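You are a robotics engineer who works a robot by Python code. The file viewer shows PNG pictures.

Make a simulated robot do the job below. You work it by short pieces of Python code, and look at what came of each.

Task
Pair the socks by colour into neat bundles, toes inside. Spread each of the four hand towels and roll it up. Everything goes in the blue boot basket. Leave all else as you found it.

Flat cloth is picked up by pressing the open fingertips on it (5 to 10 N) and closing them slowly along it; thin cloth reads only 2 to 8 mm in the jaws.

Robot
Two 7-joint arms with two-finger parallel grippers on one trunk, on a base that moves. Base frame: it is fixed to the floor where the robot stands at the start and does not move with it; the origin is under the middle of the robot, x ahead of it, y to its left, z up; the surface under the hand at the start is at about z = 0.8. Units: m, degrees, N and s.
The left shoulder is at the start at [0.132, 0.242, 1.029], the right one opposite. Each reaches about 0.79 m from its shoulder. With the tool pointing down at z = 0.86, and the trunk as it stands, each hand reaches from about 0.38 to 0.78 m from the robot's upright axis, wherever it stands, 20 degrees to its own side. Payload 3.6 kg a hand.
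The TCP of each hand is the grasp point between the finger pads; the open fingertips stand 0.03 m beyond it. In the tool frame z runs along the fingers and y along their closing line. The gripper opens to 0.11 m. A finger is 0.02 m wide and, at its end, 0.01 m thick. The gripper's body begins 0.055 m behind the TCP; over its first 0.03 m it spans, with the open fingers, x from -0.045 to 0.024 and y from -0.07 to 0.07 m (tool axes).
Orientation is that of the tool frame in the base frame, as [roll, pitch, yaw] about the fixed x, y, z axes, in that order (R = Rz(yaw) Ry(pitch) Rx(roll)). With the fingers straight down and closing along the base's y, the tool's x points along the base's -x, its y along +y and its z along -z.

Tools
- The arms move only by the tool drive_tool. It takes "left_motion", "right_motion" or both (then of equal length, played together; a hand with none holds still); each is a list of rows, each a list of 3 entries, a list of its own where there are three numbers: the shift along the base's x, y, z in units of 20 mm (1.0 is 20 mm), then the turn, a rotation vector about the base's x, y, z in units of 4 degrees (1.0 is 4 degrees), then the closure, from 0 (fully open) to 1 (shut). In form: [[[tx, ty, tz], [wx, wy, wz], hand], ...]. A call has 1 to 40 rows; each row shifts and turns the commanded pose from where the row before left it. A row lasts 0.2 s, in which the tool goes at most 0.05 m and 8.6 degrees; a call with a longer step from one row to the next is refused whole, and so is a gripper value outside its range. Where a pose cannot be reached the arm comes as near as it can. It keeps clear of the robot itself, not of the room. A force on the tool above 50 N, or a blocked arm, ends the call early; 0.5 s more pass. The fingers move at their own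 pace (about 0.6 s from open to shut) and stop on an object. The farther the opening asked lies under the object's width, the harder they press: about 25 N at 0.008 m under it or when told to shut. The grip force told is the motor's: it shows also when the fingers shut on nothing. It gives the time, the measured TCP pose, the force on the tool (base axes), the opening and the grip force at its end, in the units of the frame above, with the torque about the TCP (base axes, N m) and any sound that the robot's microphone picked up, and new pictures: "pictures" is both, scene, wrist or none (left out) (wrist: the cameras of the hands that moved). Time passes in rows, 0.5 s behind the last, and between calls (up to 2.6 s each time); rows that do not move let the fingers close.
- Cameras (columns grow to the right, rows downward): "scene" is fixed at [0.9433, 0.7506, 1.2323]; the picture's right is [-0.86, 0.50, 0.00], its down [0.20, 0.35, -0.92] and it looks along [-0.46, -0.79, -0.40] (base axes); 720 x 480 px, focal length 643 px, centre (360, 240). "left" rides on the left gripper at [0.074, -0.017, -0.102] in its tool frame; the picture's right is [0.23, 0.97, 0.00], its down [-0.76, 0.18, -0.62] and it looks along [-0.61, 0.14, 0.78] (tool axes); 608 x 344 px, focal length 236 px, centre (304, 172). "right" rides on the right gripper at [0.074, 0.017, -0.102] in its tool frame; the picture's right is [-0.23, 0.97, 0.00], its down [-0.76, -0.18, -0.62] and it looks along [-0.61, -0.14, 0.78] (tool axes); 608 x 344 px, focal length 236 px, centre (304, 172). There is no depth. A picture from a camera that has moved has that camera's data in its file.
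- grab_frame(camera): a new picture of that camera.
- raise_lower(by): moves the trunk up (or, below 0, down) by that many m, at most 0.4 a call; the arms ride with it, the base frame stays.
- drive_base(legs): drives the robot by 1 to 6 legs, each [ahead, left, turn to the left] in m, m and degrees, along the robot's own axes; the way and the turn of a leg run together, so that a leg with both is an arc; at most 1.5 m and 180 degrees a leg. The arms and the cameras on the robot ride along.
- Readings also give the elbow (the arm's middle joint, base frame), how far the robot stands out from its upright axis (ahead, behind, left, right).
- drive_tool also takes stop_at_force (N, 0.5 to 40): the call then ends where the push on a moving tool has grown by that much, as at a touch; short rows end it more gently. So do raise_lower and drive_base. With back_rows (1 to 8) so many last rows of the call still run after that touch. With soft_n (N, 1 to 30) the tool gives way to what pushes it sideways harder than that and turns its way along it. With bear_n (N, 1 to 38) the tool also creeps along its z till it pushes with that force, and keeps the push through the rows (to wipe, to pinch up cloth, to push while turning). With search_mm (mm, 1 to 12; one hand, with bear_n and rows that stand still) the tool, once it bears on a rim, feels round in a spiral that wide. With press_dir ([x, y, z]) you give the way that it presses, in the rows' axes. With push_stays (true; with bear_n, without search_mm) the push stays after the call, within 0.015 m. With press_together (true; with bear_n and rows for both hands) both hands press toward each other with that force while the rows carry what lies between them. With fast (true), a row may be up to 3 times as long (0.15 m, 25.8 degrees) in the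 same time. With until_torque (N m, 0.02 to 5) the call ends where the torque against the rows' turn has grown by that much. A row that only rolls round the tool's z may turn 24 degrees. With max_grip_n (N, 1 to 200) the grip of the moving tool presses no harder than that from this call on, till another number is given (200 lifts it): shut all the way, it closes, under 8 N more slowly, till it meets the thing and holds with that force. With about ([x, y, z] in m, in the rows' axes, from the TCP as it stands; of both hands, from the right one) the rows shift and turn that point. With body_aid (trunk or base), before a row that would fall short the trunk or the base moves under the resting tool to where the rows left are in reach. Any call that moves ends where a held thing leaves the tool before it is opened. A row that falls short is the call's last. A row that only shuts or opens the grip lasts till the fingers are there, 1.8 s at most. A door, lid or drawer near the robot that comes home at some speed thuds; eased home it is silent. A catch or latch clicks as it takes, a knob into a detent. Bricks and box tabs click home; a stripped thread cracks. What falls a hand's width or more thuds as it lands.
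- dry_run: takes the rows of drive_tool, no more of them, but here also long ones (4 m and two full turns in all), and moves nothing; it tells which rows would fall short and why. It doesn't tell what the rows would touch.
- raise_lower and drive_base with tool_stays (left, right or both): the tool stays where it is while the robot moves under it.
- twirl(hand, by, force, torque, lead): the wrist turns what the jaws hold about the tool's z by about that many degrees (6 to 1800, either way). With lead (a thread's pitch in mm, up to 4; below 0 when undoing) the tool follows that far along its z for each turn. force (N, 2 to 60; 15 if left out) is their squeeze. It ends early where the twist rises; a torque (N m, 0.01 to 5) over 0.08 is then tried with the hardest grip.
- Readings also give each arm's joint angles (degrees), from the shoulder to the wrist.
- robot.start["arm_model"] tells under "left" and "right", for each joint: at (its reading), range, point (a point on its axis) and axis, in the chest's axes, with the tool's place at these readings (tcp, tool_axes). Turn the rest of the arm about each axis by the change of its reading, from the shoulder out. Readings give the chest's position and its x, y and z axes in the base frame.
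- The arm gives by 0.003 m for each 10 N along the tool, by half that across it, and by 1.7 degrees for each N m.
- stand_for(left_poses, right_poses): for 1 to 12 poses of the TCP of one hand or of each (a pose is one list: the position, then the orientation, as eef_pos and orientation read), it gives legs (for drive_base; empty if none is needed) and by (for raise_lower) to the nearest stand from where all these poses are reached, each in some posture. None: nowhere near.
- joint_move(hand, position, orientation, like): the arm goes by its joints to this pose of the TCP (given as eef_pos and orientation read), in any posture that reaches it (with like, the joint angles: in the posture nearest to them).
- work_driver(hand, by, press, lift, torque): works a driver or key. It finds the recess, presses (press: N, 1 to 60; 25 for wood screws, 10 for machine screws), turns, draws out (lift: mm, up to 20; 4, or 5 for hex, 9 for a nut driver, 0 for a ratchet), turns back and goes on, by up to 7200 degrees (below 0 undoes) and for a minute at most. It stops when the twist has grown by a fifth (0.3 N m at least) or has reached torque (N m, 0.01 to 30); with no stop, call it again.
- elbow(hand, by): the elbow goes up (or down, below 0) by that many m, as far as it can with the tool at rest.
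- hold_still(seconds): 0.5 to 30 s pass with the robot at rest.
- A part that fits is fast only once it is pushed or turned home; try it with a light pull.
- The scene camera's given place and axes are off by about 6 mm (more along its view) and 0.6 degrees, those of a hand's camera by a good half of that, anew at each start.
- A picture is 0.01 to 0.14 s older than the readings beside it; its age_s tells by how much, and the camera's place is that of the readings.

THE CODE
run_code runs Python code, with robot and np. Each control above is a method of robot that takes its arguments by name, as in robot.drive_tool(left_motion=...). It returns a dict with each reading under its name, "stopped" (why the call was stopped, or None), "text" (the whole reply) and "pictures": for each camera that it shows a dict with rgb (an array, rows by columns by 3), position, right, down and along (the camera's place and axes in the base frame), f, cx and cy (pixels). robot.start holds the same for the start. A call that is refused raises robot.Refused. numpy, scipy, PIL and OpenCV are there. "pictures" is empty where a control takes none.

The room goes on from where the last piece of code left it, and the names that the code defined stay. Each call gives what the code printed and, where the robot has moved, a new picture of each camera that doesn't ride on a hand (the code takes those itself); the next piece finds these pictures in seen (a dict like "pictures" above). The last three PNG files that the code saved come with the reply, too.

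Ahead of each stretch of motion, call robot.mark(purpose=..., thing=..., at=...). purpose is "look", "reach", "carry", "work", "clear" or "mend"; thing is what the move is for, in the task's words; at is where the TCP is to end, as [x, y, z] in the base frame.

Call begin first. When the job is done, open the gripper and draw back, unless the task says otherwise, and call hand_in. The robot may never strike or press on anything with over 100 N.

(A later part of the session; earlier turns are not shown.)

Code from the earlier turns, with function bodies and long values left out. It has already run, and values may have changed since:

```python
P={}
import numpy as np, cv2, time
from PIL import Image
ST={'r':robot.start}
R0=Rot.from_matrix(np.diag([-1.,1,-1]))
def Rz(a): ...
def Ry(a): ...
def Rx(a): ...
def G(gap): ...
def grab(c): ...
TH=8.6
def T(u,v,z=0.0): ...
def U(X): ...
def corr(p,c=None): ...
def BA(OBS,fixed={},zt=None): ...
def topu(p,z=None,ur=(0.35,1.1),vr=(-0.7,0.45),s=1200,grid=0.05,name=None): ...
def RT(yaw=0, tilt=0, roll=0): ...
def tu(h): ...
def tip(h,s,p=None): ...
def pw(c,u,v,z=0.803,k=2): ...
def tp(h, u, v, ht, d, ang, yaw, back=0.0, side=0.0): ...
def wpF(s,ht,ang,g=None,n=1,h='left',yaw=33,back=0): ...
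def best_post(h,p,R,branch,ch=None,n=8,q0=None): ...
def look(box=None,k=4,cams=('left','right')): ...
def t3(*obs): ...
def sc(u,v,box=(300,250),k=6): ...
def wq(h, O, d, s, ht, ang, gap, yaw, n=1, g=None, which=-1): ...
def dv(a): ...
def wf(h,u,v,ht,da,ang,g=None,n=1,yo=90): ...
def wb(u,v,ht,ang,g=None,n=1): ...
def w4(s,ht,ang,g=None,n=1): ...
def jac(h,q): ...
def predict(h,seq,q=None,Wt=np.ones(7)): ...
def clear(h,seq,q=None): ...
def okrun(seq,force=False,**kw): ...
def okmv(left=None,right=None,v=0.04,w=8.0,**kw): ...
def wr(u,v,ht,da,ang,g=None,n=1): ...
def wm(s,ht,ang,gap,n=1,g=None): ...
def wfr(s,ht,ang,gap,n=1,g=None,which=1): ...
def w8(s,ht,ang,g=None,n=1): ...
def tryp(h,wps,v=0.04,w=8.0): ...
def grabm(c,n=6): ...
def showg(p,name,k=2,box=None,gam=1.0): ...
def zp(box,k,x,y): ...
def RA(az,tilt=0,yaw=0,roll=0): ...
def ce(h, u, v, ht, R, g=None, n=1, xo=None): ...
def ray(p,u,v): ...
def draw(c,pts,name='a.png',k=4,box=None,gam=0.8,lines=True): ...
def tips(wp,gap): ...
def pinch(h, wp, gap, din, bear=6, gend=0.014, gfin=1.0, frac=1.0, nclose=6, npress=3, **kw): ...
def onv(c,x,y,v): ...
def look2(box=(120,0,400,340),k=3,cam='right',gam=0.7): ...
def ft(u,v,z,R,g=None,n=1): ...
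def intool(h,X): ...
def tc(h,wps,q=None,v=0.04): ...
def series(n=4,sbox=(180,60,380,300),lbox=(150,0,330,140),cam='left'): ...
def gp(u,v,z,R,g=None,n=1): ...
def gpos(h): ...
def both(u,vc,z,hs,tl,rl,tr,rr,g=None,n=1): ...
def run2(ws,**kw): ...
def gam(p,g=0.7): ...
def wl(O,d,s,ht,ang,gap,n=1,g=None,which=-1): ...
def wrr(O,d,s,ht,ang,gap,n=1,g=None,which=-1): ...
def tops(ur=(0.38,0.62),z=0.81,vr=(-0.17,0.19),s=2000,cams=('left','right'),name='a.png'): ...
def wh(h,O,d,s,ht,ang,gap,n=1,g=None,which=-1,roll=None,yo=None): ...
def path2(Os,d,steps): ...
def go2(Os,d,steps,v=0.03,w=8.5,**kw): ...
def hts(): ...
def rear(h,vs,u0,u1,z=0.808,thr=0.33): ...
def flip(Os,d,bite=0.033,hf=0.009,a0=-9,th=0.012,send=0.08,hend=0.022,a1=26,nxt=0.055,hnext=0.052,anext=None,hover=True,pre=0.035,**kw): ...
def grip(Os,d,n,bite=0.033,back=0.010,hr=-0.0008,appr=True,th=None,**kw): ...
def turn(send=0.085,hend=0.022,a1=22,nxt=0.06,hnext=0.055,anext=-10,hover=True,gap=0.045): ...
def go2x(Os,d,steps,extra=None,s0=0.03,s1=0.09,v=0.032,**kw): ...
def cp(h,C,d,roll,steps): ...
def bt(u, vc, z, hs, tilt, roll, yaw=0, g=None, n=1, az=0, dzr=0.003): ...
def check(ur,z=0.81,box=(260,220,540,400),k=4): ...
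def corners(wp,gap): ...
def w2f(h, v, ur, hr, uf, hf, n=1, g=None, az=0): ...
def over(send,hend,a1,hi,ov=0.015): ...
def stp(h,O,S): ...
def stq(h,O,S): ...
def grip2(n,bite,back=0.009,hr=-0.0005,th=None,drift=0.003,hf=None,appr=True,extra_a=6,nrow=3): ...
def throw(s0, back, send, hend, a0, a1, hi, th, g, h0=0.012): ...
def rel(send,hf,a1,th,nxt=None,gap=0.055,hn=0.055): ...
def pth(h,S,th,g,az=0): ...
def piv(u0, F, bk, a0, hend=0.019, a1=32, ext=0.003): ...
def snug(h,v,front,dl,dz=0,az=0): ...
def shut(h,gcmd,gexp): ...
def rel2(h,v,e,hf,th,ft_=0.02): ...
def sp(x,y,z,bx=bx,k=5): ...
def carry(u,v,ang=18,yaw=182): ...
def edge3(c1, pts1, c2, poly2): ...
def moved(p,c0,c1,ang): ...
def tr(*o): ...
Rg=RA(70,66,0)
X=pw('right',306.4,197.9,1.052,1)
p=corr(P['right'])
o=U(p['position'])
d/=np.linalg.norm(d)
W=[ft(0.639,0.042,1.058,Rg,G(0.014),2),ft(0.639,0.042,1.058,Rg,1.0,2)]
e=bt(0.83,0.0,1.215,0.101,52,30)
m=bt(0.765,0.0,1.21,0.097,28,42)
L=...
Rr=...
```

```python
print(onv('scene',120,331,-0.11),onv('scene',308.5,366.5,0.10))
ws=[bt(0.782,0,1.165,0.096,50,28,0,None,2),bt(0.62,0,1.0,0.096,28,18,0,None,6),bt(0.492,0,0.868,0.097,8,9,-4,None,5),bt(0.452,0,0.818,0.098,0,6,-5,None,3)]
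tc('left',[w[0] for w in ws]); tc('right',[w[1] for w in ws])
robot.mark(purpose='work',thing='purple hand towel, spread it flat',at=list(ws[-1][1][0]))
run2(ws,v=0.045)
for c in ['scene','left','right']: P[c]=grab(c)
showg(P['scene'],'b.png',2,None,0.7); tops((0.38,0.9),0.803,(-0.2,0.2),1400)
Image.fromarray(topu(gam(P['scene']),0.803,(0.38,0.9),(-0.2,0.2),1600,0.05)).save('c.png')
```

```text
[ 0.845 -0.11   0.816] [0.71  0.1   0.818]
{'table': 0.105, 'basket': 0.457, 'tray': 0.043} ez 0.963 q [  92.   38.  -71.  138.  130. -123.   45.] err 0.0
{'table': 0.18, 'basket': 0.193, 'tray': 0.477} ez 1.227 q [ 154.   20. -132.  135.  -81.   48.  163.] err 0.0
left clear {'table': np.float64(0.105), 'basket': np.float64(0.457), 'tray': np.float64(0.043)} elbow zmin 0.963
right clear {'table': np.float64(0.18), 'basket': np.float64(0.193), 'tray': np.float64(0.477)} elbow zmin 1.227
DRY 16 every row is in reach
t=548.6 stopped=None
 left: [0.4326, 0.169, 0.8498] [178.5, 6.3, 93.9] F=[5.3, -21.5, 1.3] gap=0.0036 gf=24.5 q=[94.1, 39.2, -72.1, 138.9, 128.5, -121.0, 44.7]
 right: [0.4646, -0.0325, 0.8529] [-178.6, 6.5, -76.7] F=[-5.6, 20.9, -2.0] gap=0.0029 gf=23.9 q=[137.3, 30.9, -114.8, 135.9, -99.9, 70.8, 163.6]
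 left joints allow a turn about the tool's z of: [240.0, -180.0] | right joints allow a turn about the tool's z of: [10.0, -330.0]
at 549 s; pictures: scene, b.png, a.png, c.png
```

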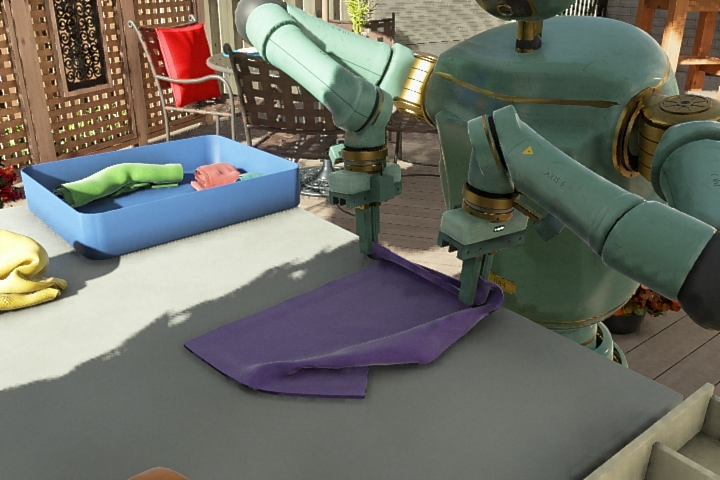

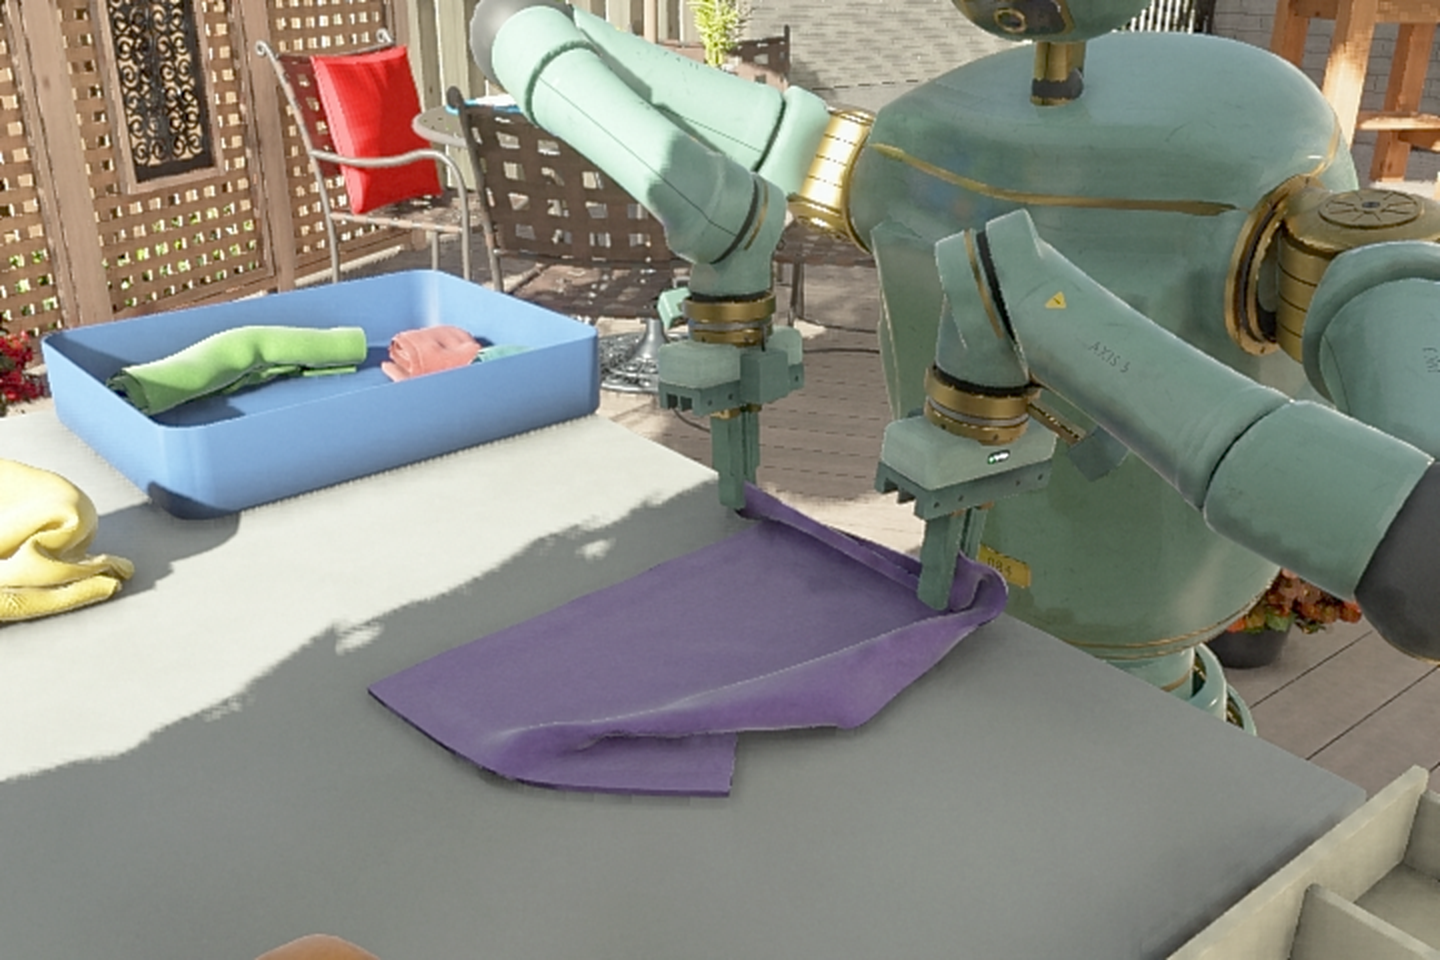

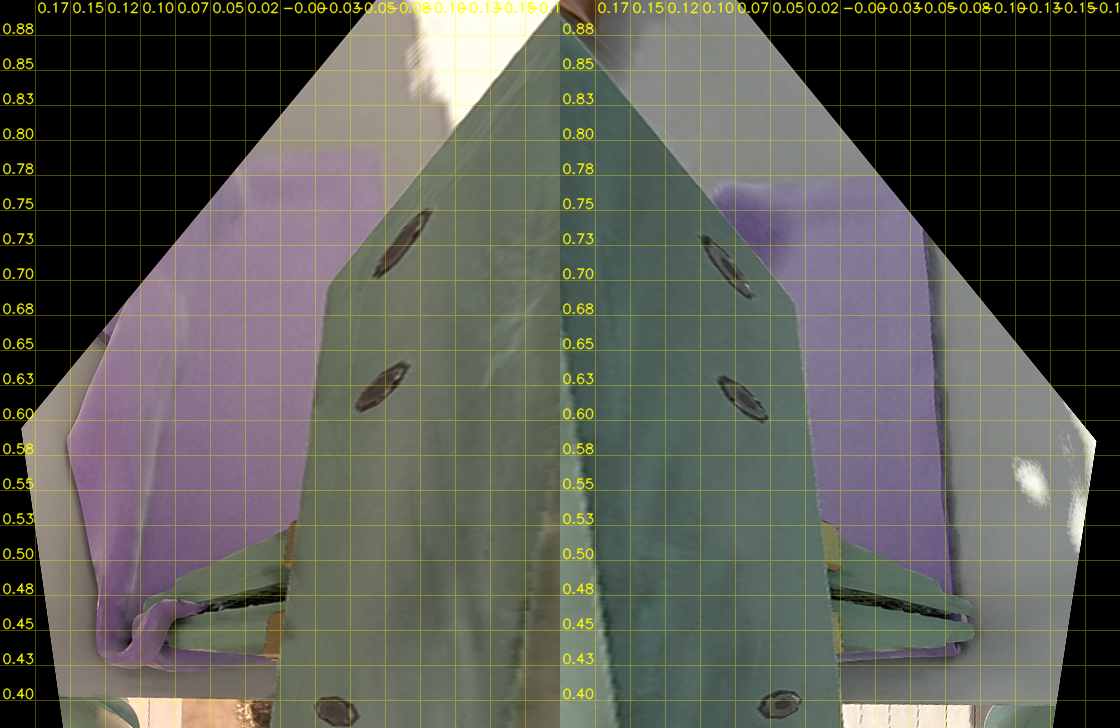

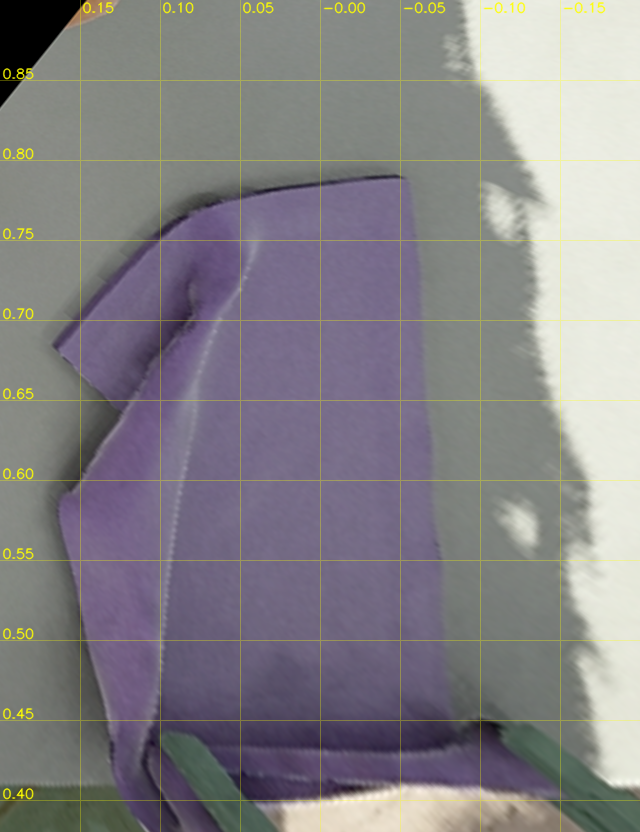

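```python
def b2(u,vc,z,hs,tilt,rl,rr,n=1,g=None,yl=0,yr=0,dzr=0.003,dul=0):
    # grip points 0.012 behind the tips; roll in the towel's plane first, then the plane tilts forward
    RL=Rz(TH)*Rz(yl)*Ry(-tilt)*Rx(-rl)*Rz(-90)*R0; RR=Rz(TH)*Rz(yr)*Ry(-tilt)*Rx(rr)*Rz(90)*R0
    return (T(u+dul,vc+hs,z)-0.018*RL.apply([0,0,1]),RL,g,n),(T(u,vc-hs,z+dzr)-0.018*RR.apply([0,0,1]),RR,g,n)
ws=[b2(0.51,0,0.93,0.096,0,20,4,4),b2(0.66,0,1.11,0.097,25,38,0,6),b2(0.78,0,1.21,0.098,42,45,0,4),b2(0.845,0,1.222,0.098,50,45,0,3)]
tc('left',[w[0] for w in ws]); tc('right',[w[1] for w in ws])
robot.mark(purpose='mend',thing='purple hand towel, shake out the pleat',at=list(ws[-1][1][0]))
run2(ws,v=0.045)
for c in ['scene','left','right']: P[c]=grab(c)
showg(P['scene'],'b.png',2,None,0.7); showg(P['left'],'a.png',2,None,0.7); showg(P['right'],'c.png',2,None,0.7)
```

```text
{'table': 0.122, 'basket': 0.478, 'tray': 0.058} ez 0.978 q [129.   5. -22.  18.  96. -96. -68.] err 0.0
{'table': 0.206, 'basket': 0.169, 'tray': 0.486} ez 1.163 q [ 145.  -12. -114.    8.  -96.   88.   84.] err 0.0037
left clear {'table': np.float64(0.122), 'basket': np.float64(0.478), 'tray': np.float64(0.058)} elbow zmin 0.978
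right clear {'table': np.float64(0.206), 'basket': np.float64(0.169), 'tray': np.float64(0.486)} elbow zmin 1.163
DRY 17 right hand would fall short: row 17 (row 17: the arm is stretched; short by 0.003 m and 0.0 degrees; the last pose is in reach with the trunk moved by 0.05 m; with body_aid the robot looks for a place from which the rows are in reach)
NOT RUN
at 549 s; pictures: scene, b.png, a.png, c.png
```

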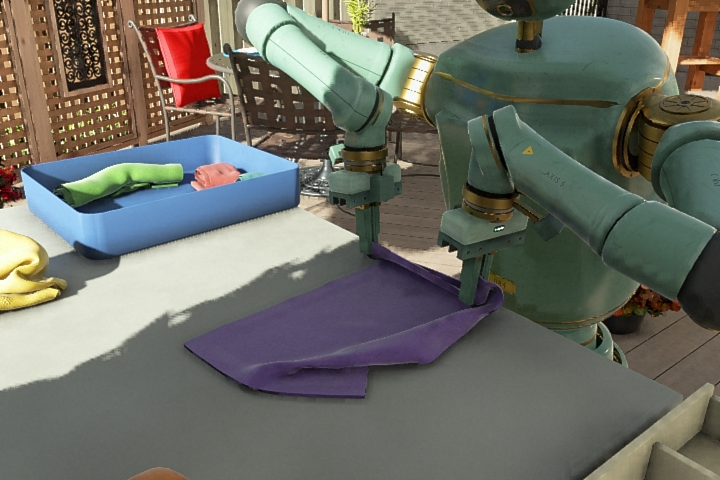

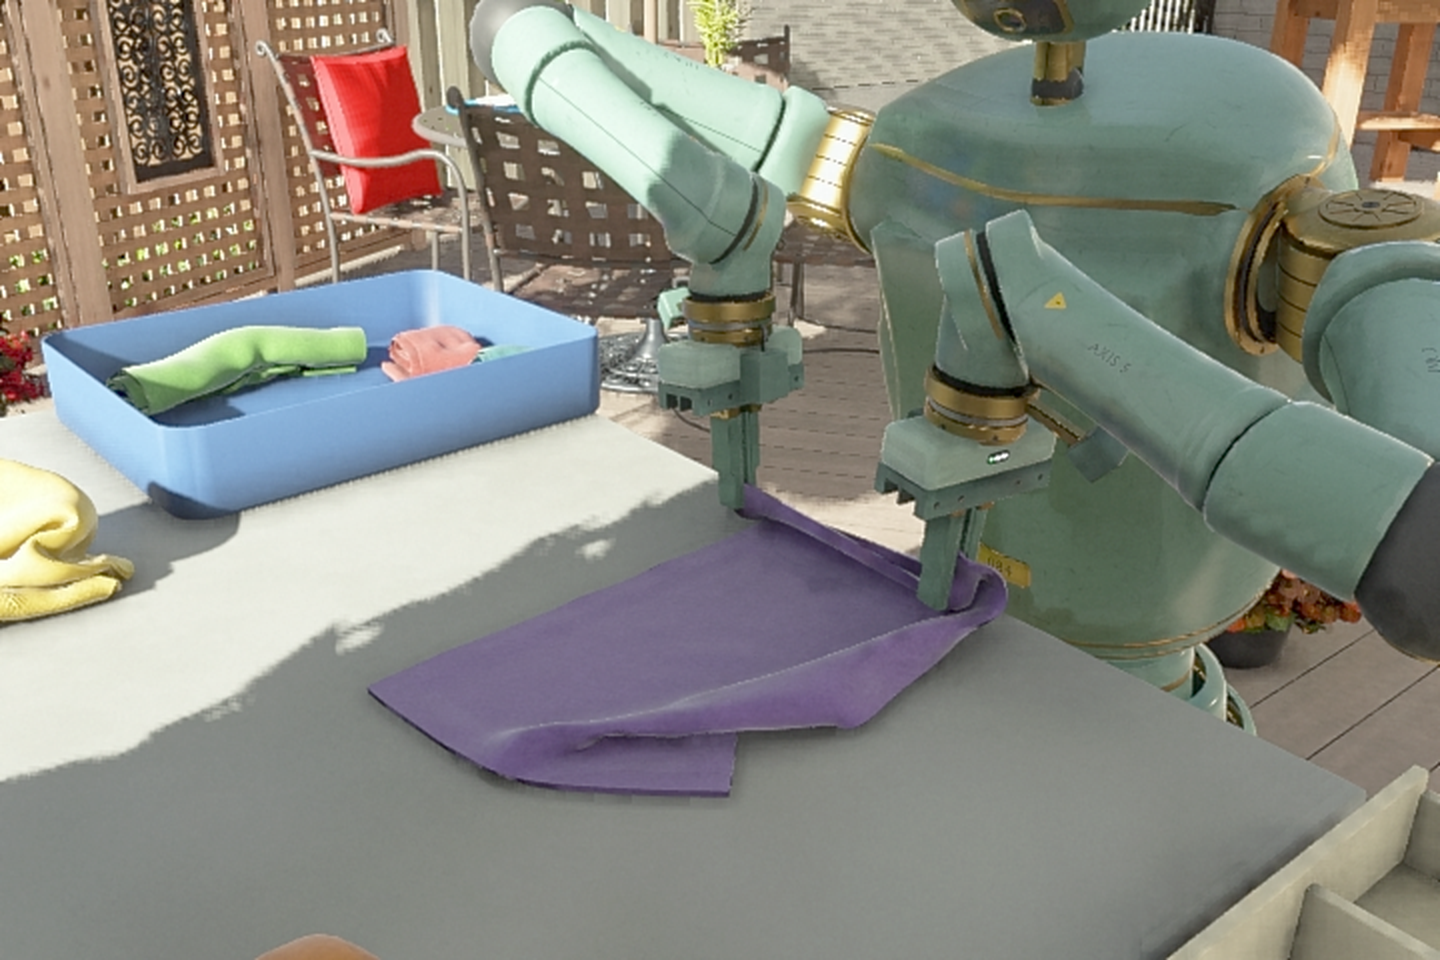

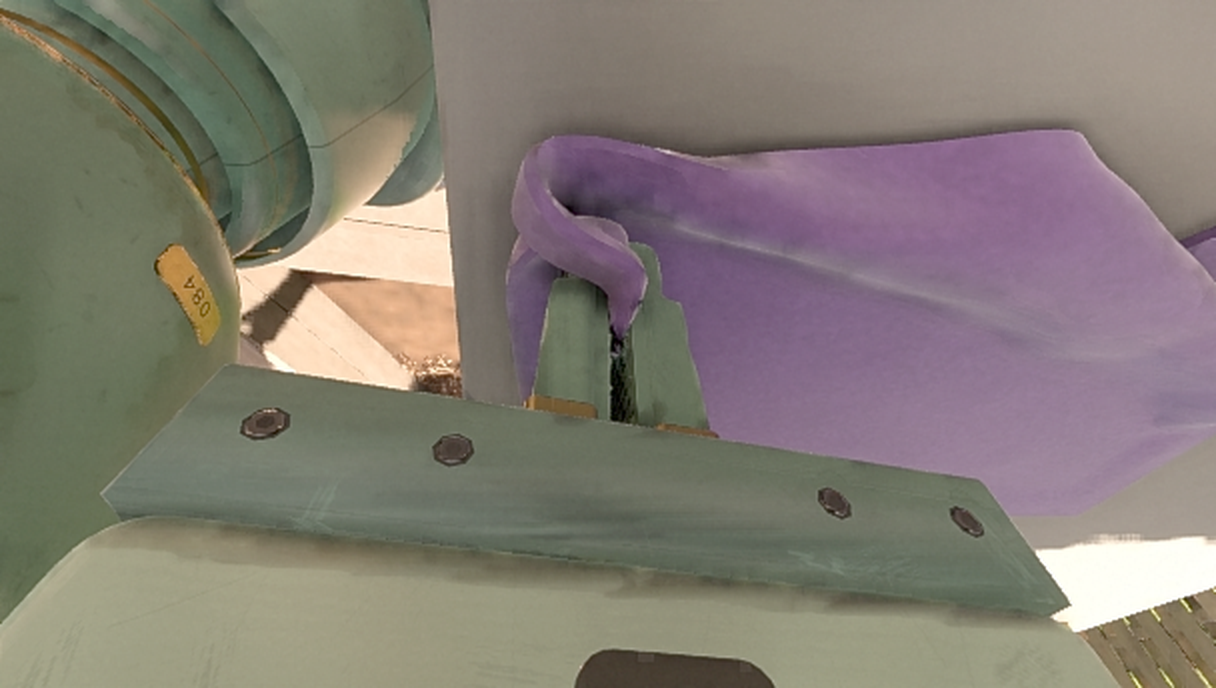

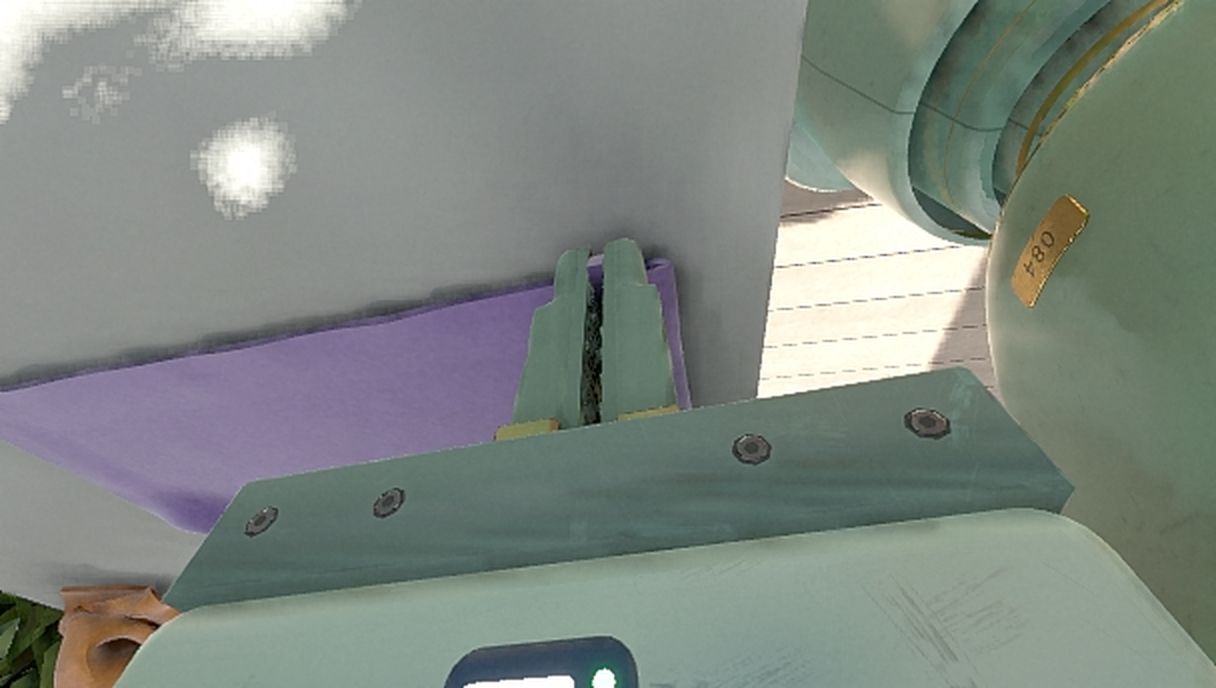

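```python
RL=RT(-95,0,-6)
W=[ft(0.452,0.091,0.816,RL,G(0.004),1),ft(0.450,0.091,0.817,RL,G(0.026),2),ft(0.452,0.098,0.86,RL,G(0.034),3),ft(0.475,0.135,0.895,RT(-92,0,-8),G(0.04),2)]
W[0]=W[0][:2]+(1.0,1)
robot.mark(purpose='mend',thing='purple hand towel, take the left corner anew',at=list(W[-1][0]))
okmv(left=W)
for c in ['scene','left','right']: P[c]=grab(c)
showg(P['scene'],'b.png',4,(170,220,530,420),0.7); showg(P['left'],'a.png',2,None,0.7)
Image.fromarray(np.hstack([topu(gam(P[c]),0.803,(0.36,0.85),(-0.14,0.24),1600,0.05) for c in ('scene','left')])).save('c.png')
```

```text
left clear {'table': np.float64(0.108), 'basket': np.float64(0.45), 'tray': np.float64(0.047)} elbow zmin 0.967
DRY 8 every row is in reach
t=550.8 stopped=None
 left: [0.4476, 0.213, 0.9221] [-179.6, 6.5, 95.9] F=[0.0, -0.4, -0.6] gap=0.0397 gf=0.1 q=[105.3, 47.0, -67.0, 133.6, 147.2, -124.3, 39.4]
 left joints allow a turn about the tool's z of: [230.0, -180.0]
at 551 s; pictures: scene, b.png, a.png, c.png
```

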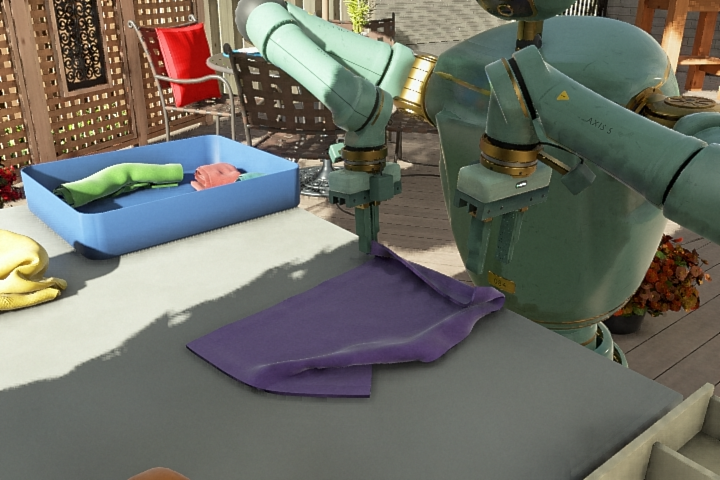

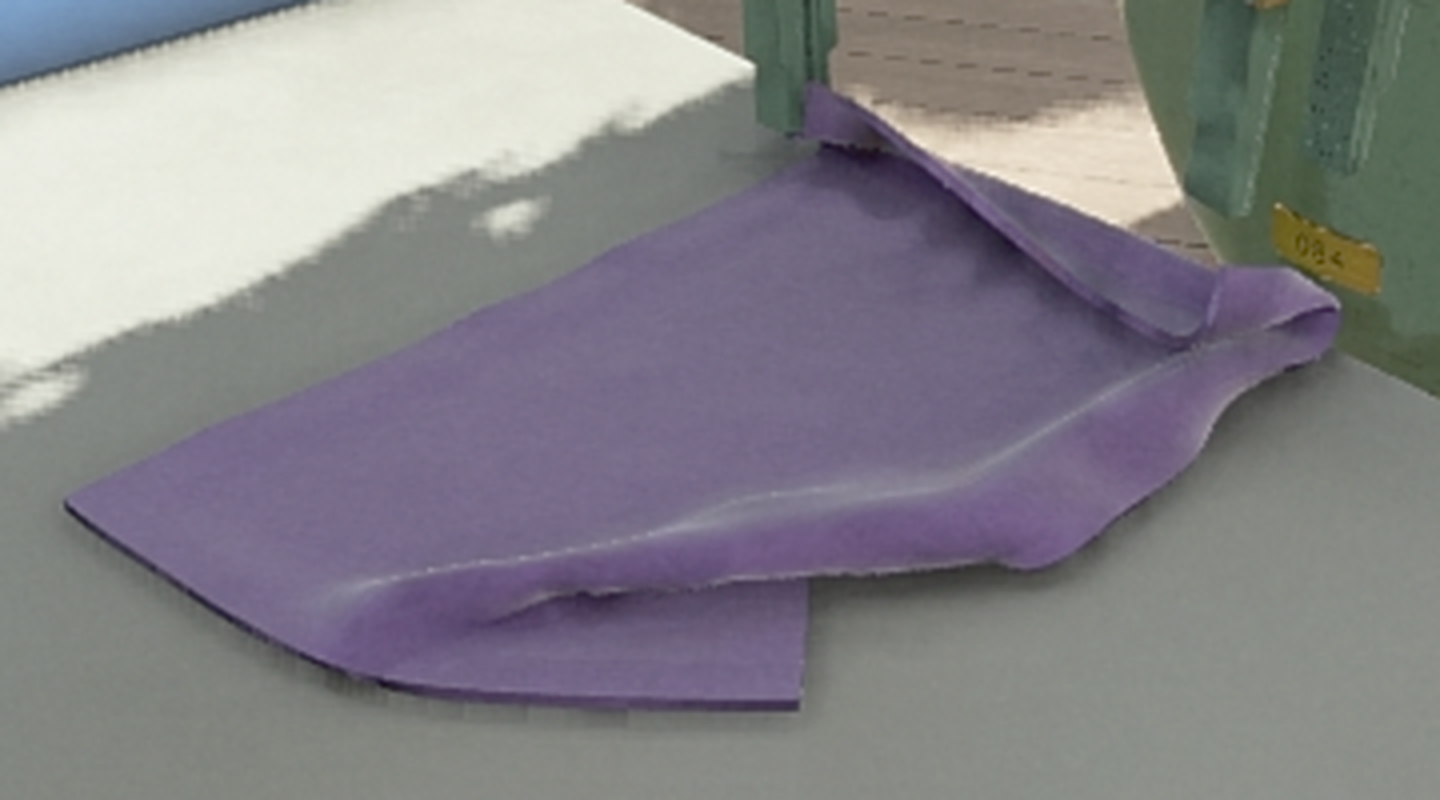

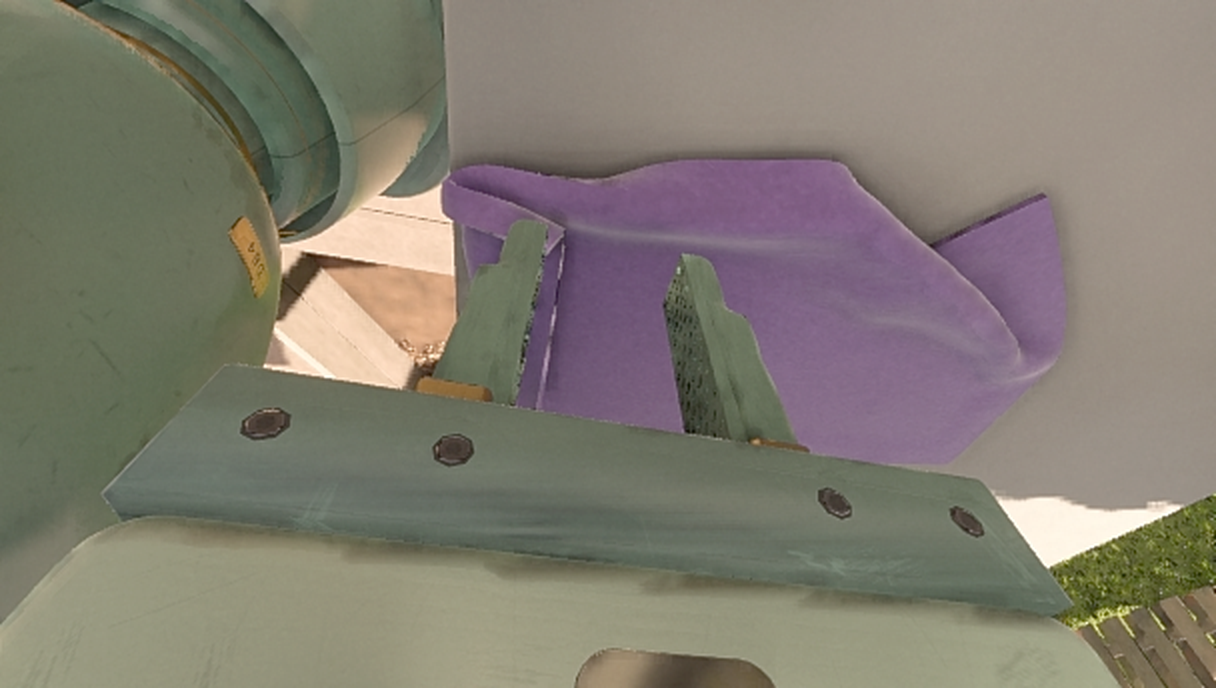

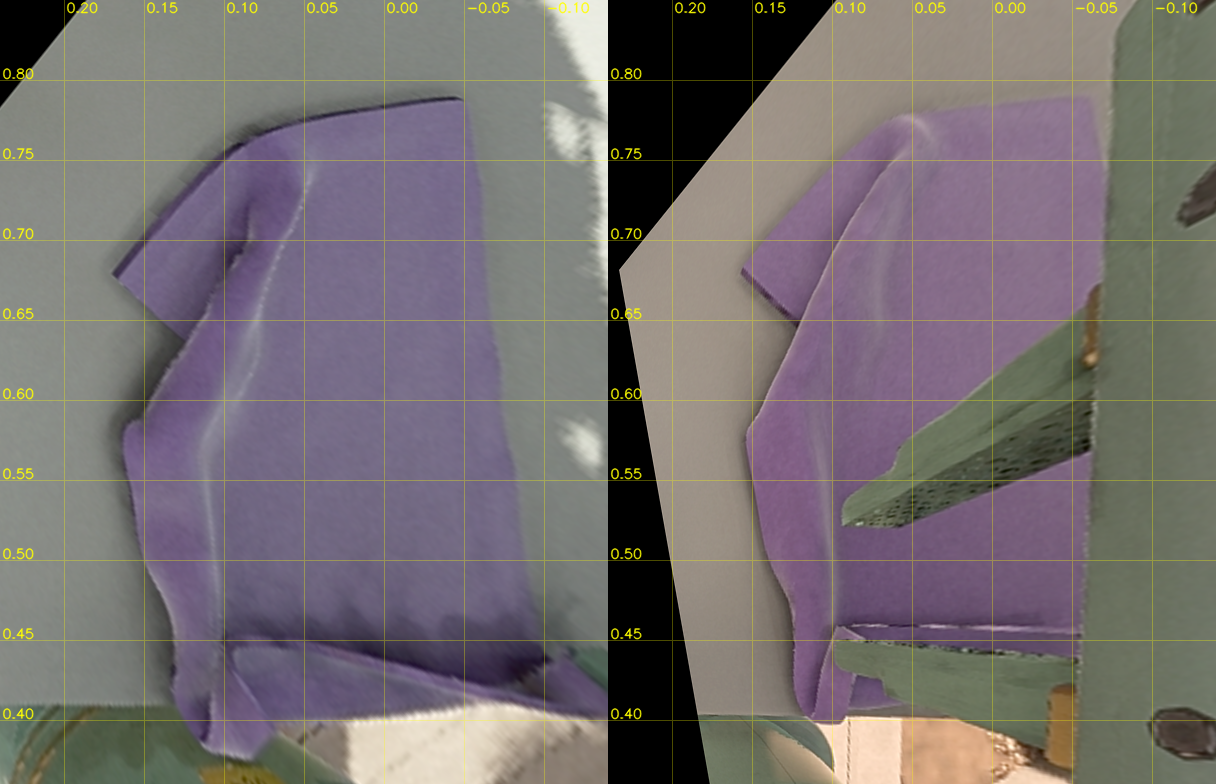

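```python
for c in ['scene','left']: P[c]=grabm(c,6)
showg(P['scene'],'b.png',10,(410,260,520,345),0.6); showg(P['left'],'a.png',8,(205,65,345,205),0.7)
print(t3(('scene',170+1215/4,220+268/4),('left',530/2,250/2)), t3(('scene',170+1190/4,220+345/4),('left',565/2,232/2)))
```

```text
(array([0.4448, 0.1048, 0.8353]), np.float64(0.0016)) (array([0.4581, 0.1054, 0.8124]), np.float64(0.0039))
at 551 s; pictures: b.png, a.png
```

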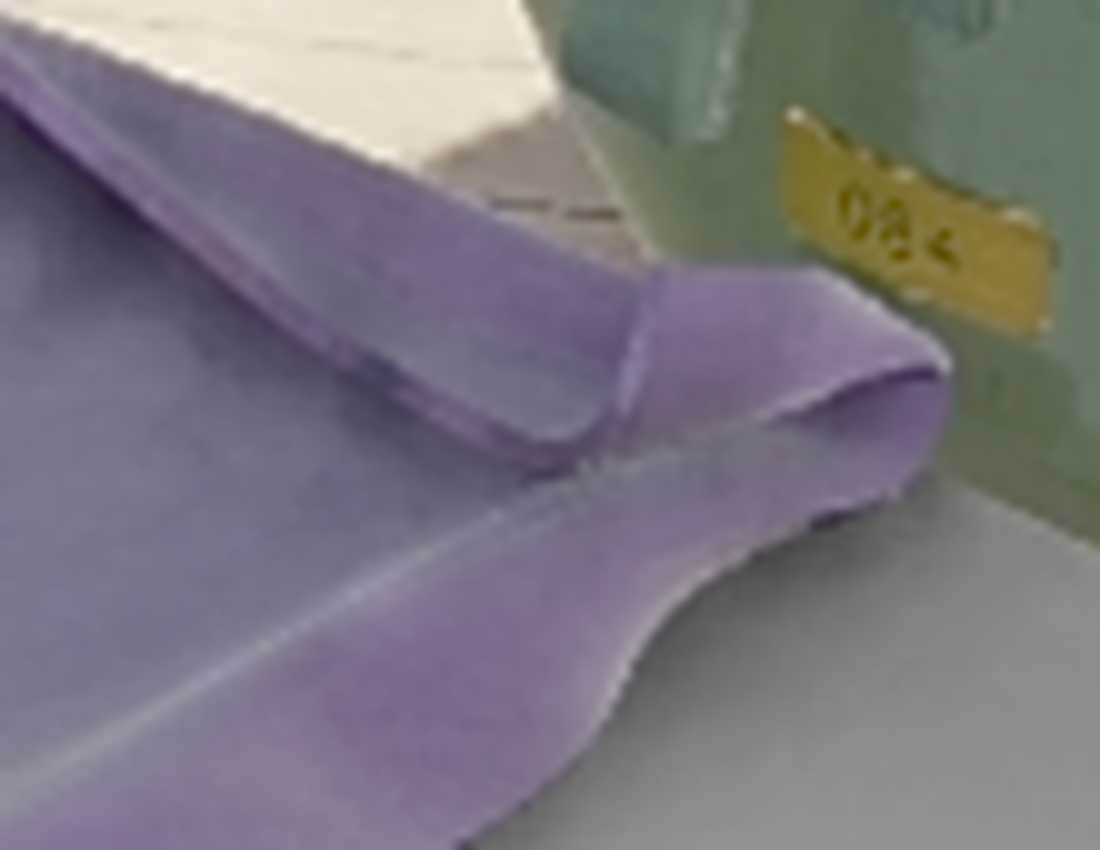

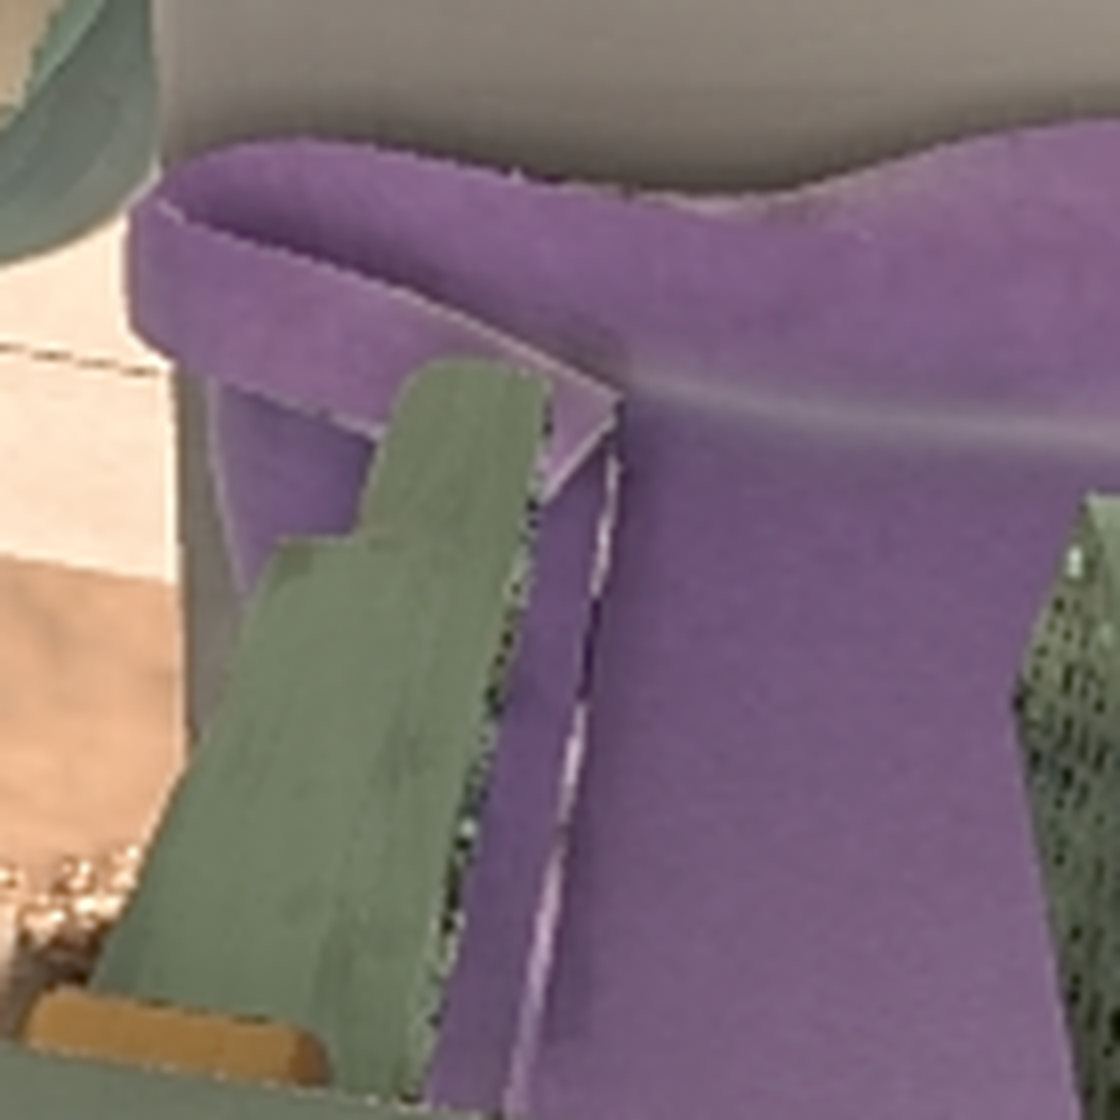

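```python
S=lambda x,y:('scene',410+x/10,260+y/10); Lq=lambda x,y:('left',205+x/8,65+y/8)
print('top edge',edge3('left',[Lq(200,368)[1:],Lq(300,410)[1:],Lq(370,435)[1:]],'scene',[S(655,270)[1:],S(820,270)[1:]]))
print('low edge',edge3('left',[Lq(170,205)[1:],Lq(300,255)[1:],Lq(450,320)[1:],Lq(600,395)[1:]],'scene',[S(945,365)[1:],S(860,378)[1:],S(760,420)[1:],S(600,460)[1:]]))
print('tip',edge3('scene',[S(650,272)[1:],S(625,400)[1:]],'left',[Lq(620,410)[1:],Lq(545,500)[1:],Lq(500,550)[1:]]))
for tl in (-20,-28,-35):
    Rg=RT(0,tl,0)
    W=[ft(0.465,0.115,0.875,RT(-30,tl*0.8,-3),G(0.03),6),ft(0.447,0.107,0.842,Rg,G(0.026),4),ft(0.434,0.107,0.8195,Rg,G(0.026),2)]
    tc('left',W)
```

```text
top edge [([0.411, 0.104, 0.823], 0.0001, [488.0, 287.0]), ([0.423, 0.102, 0.826], 0.0001, [481.0, 287.0]), ([0.432, 0.102, 0.829], 0.0, [478.0, 287.0])]
low edge [([0.405, 0.116, 0.81], 0.0, [497.0, 298.0]), ([0.419, 0.111, 0.806], 0.0, [487.0, 302.0]), ([0.437, 0.105, 0.804], 0.0001, [475.0, 305.0]), ([0.456, 0.107, 0.813], 0.0041, [470.0, 306.0])]
tip [([0.46, 0.121, 0.846], 0.0001, [282.0, 116.0]), ([0.458, 0.113, 0.825], 0.004, [282.0, 116.0])]
{'table': 0.166, 'basket': 0.44, 'tray': 0.11} ez 1.031 q [ 117.   37.  -99.  126.  145. -101.  117.] err 0.0
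{'table': 0.154, 'basket': 0.437, 'tray': 0.111} ez 1.031 q [ 117.   35. -102.  119.  152. -102.  112.] err 0.0
{'table': 0.14, 'basket': 0.433, 'tray': 0.111} ez 1.032 q [ 113.   35. -101.  114.  159. -108.  111.] err 0.0009
at 551 s; pictures: none, as the robot has not moved
```

```python
Rg=RT(0,-27,0)
W=[ft(0.468,0.115,0.878,RT(-35,-20,-3),G(0.032),7),ft(0.448,0.105,0.845,Rg,G(0.028),5),ft(0.435,0.105,0.8205,Rg,G(0.028),2)]
robot.mark(purpose='reach',thing='purple hand towel, left corner',at=list(W[-1][0]))
okmv(left=W)
for c in ['scene','left']: P[c]=grabm(c,2)
showg(P['scene'],'b.png',8,(400,230,540,345),0.6); showg(P['left'],'a.png',5,(210,30,410,220),0.7)
```

```text
left clear {'table': np.float64(0.157), 'basket': np.float64(0.436), 'tray': np.float64(0.111)} elbow zmin 1.032
DRY 15 every row is in reach
t=554.1 stopped=None
 left: [0.4279, 0.1713, 0.8474] [179.5, -27.1, -171.2] F=[-0.4, 0.1, -0.2] gap=0.0275 gf=0.1 q=[117.1, 34.9, -101.4, 119.8, 151.9, -102.5, 112.9]
 left joints allow a turn about the tool's z of: [320.0, -90.0]
at 554 s; pictures: scene, b.png, a.png
```

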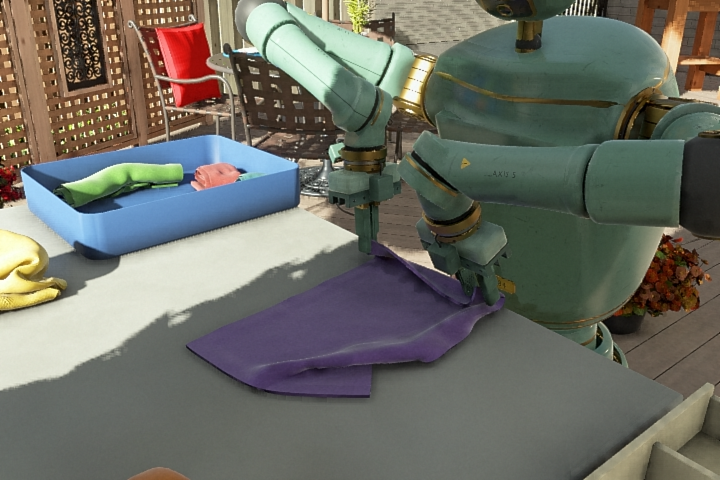

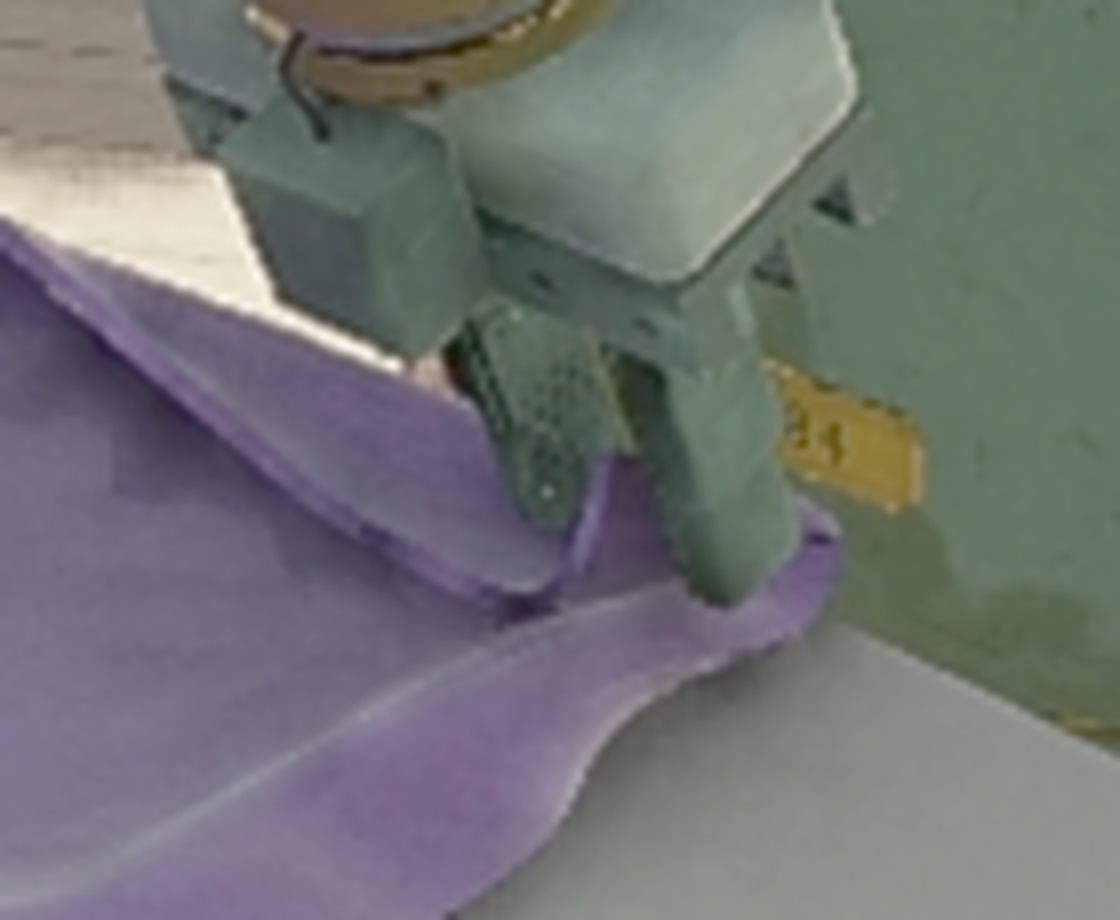

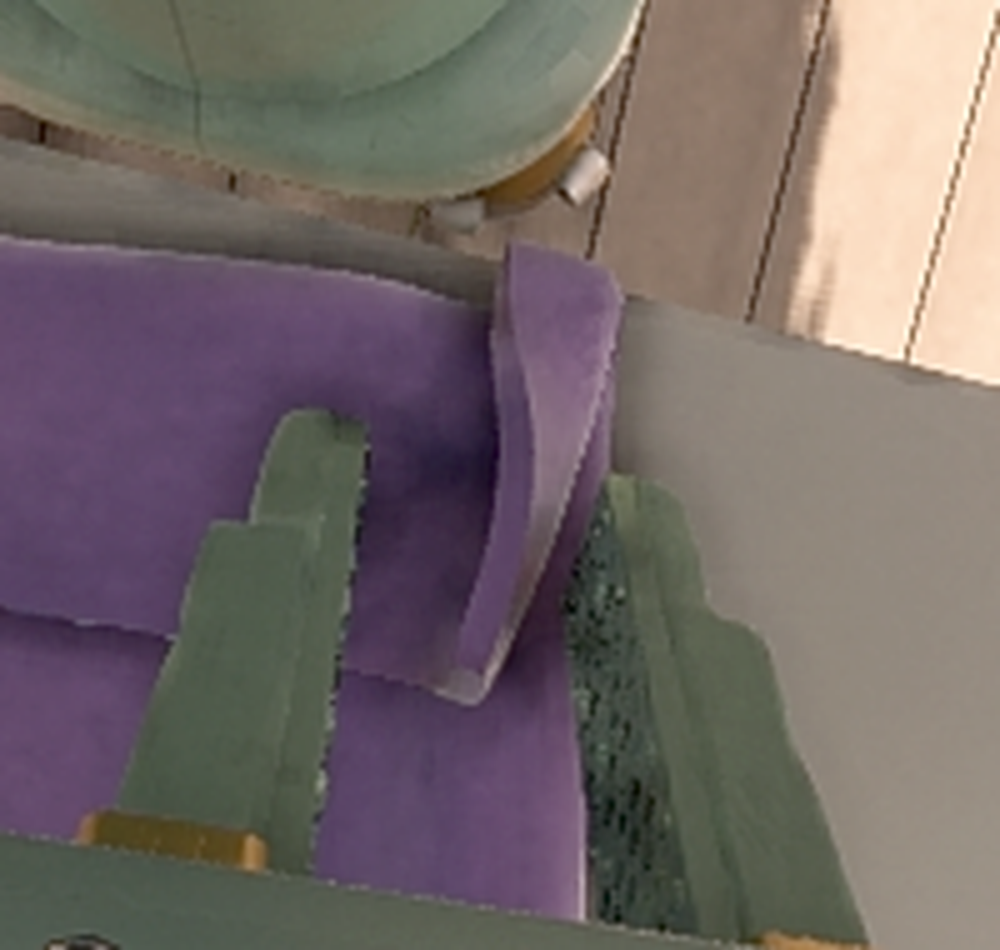

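```python
okmv(left=[ft(0.438,0.1055,0.8205,Rg,G(0.012),2),ft(0.438,0.1055,0.8205,Rg,1.0,2)])
print(ST['r']['left_finger_gap'])
w0=b2(0.465,0,0.87,0.097,0,10,5,5)
w0=(ft(0.455,0.102,0.862,RT(-40,-14,-8),None,5),w0[1])
ws=[w0,b2(0.53,0,0.96,0.097,4,32,5,6),b2(0.66,0,1.11,0.099,27,45,5,6),b2(0.775,0,1.205,0.10,46,48,7,4),b2(0.838,0,1.222,0.10,56,48,8,3)]
tc('left',[w[0] for w in ws]); tc('right',[w[1] for w in ws])
if 0.0015<ST['r']['left_finger_gap']<0.0048:
    robot.mark(purpose='mend',thing='purple hand towel, shake out the pleat',at=list(ws[-1][1][0]))
    run2(ws,v=0.045)
for c in ['scene','left','right']: P[c]=grab(c)
showg(P['scene'],'b.png',2,None,0.7); showg(P['left'],'a.png',2,None,0.7); showg(P['right'],'c.png',2,None,0.7)
```

```text
left clear {'table': np.float64(0.157), 'basket': np.float64(0.435), 'tray': np.float64(0.136)} elbow zmin 1.059
DRY 4 every row is in reach
t=555.6 stopped=None
 left: [0.4313, 0.1715, 0.8466] [-180.0, -27.0, -171.4] F=[-0.4, -0.2, -0.2] gap=0.0029 gf=24.7 q=[116.8, 35.1, -101.2, 119.1, 151.7, -102.5, 112.2]
 left joints allow a turn about the tool's z of: [320.0, -90.0]
0.0029
{'table': 0.145, 'basket': 0.441, 'tray': 0.077} ez 0.997 q [120.  12. -27.  39. 104. -93. -65.] err 0.0
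{'table': 0.189, 'basket': 0.166, 'tray': 0.483} ez 1.155 q [ 149.    9. -107.   47. -100.   71.  107.] err 0.0
left clear {'table': np.float64(0.145), 'basket': np.float64(0.441), 'tray': np.float64(0.077)} elbow zmin 0.997
right clear {'table': np.float64(0.188), 'basket': np.float64(0.165), 'tray': np.float64(0.483)} elbow zmin 1.155
DRY 27 every row is in reach
t=562.3 stopped=None
 left: [0.8003, 0.2361, 1.2301] [114.4, 24.5, 55.9] F=[-0.4, -1.3, -1.7] gap=0.0029 gf=24.7 q=[120.2, 12.0, -28.0, 39.4, 104.4, -92.8, -64.5]
 right: [0.8297, 0.0219, 1.2343] [-123.9, 4.4, -75.1] F=[0.5, -1.4, -0.3] gap=0.0029 gf=23.3 q=[148.3, 8.8, -104.2, 46.6, -104.0, 73.1, 106.5]
 left joints allow a turn about the tool's z of: [100.0, -240.0] | right joints allow a turn about the tool's z of: [70.0, -280.0]
at 563 s; pictures: scene, b.png, a.png, c.png
```

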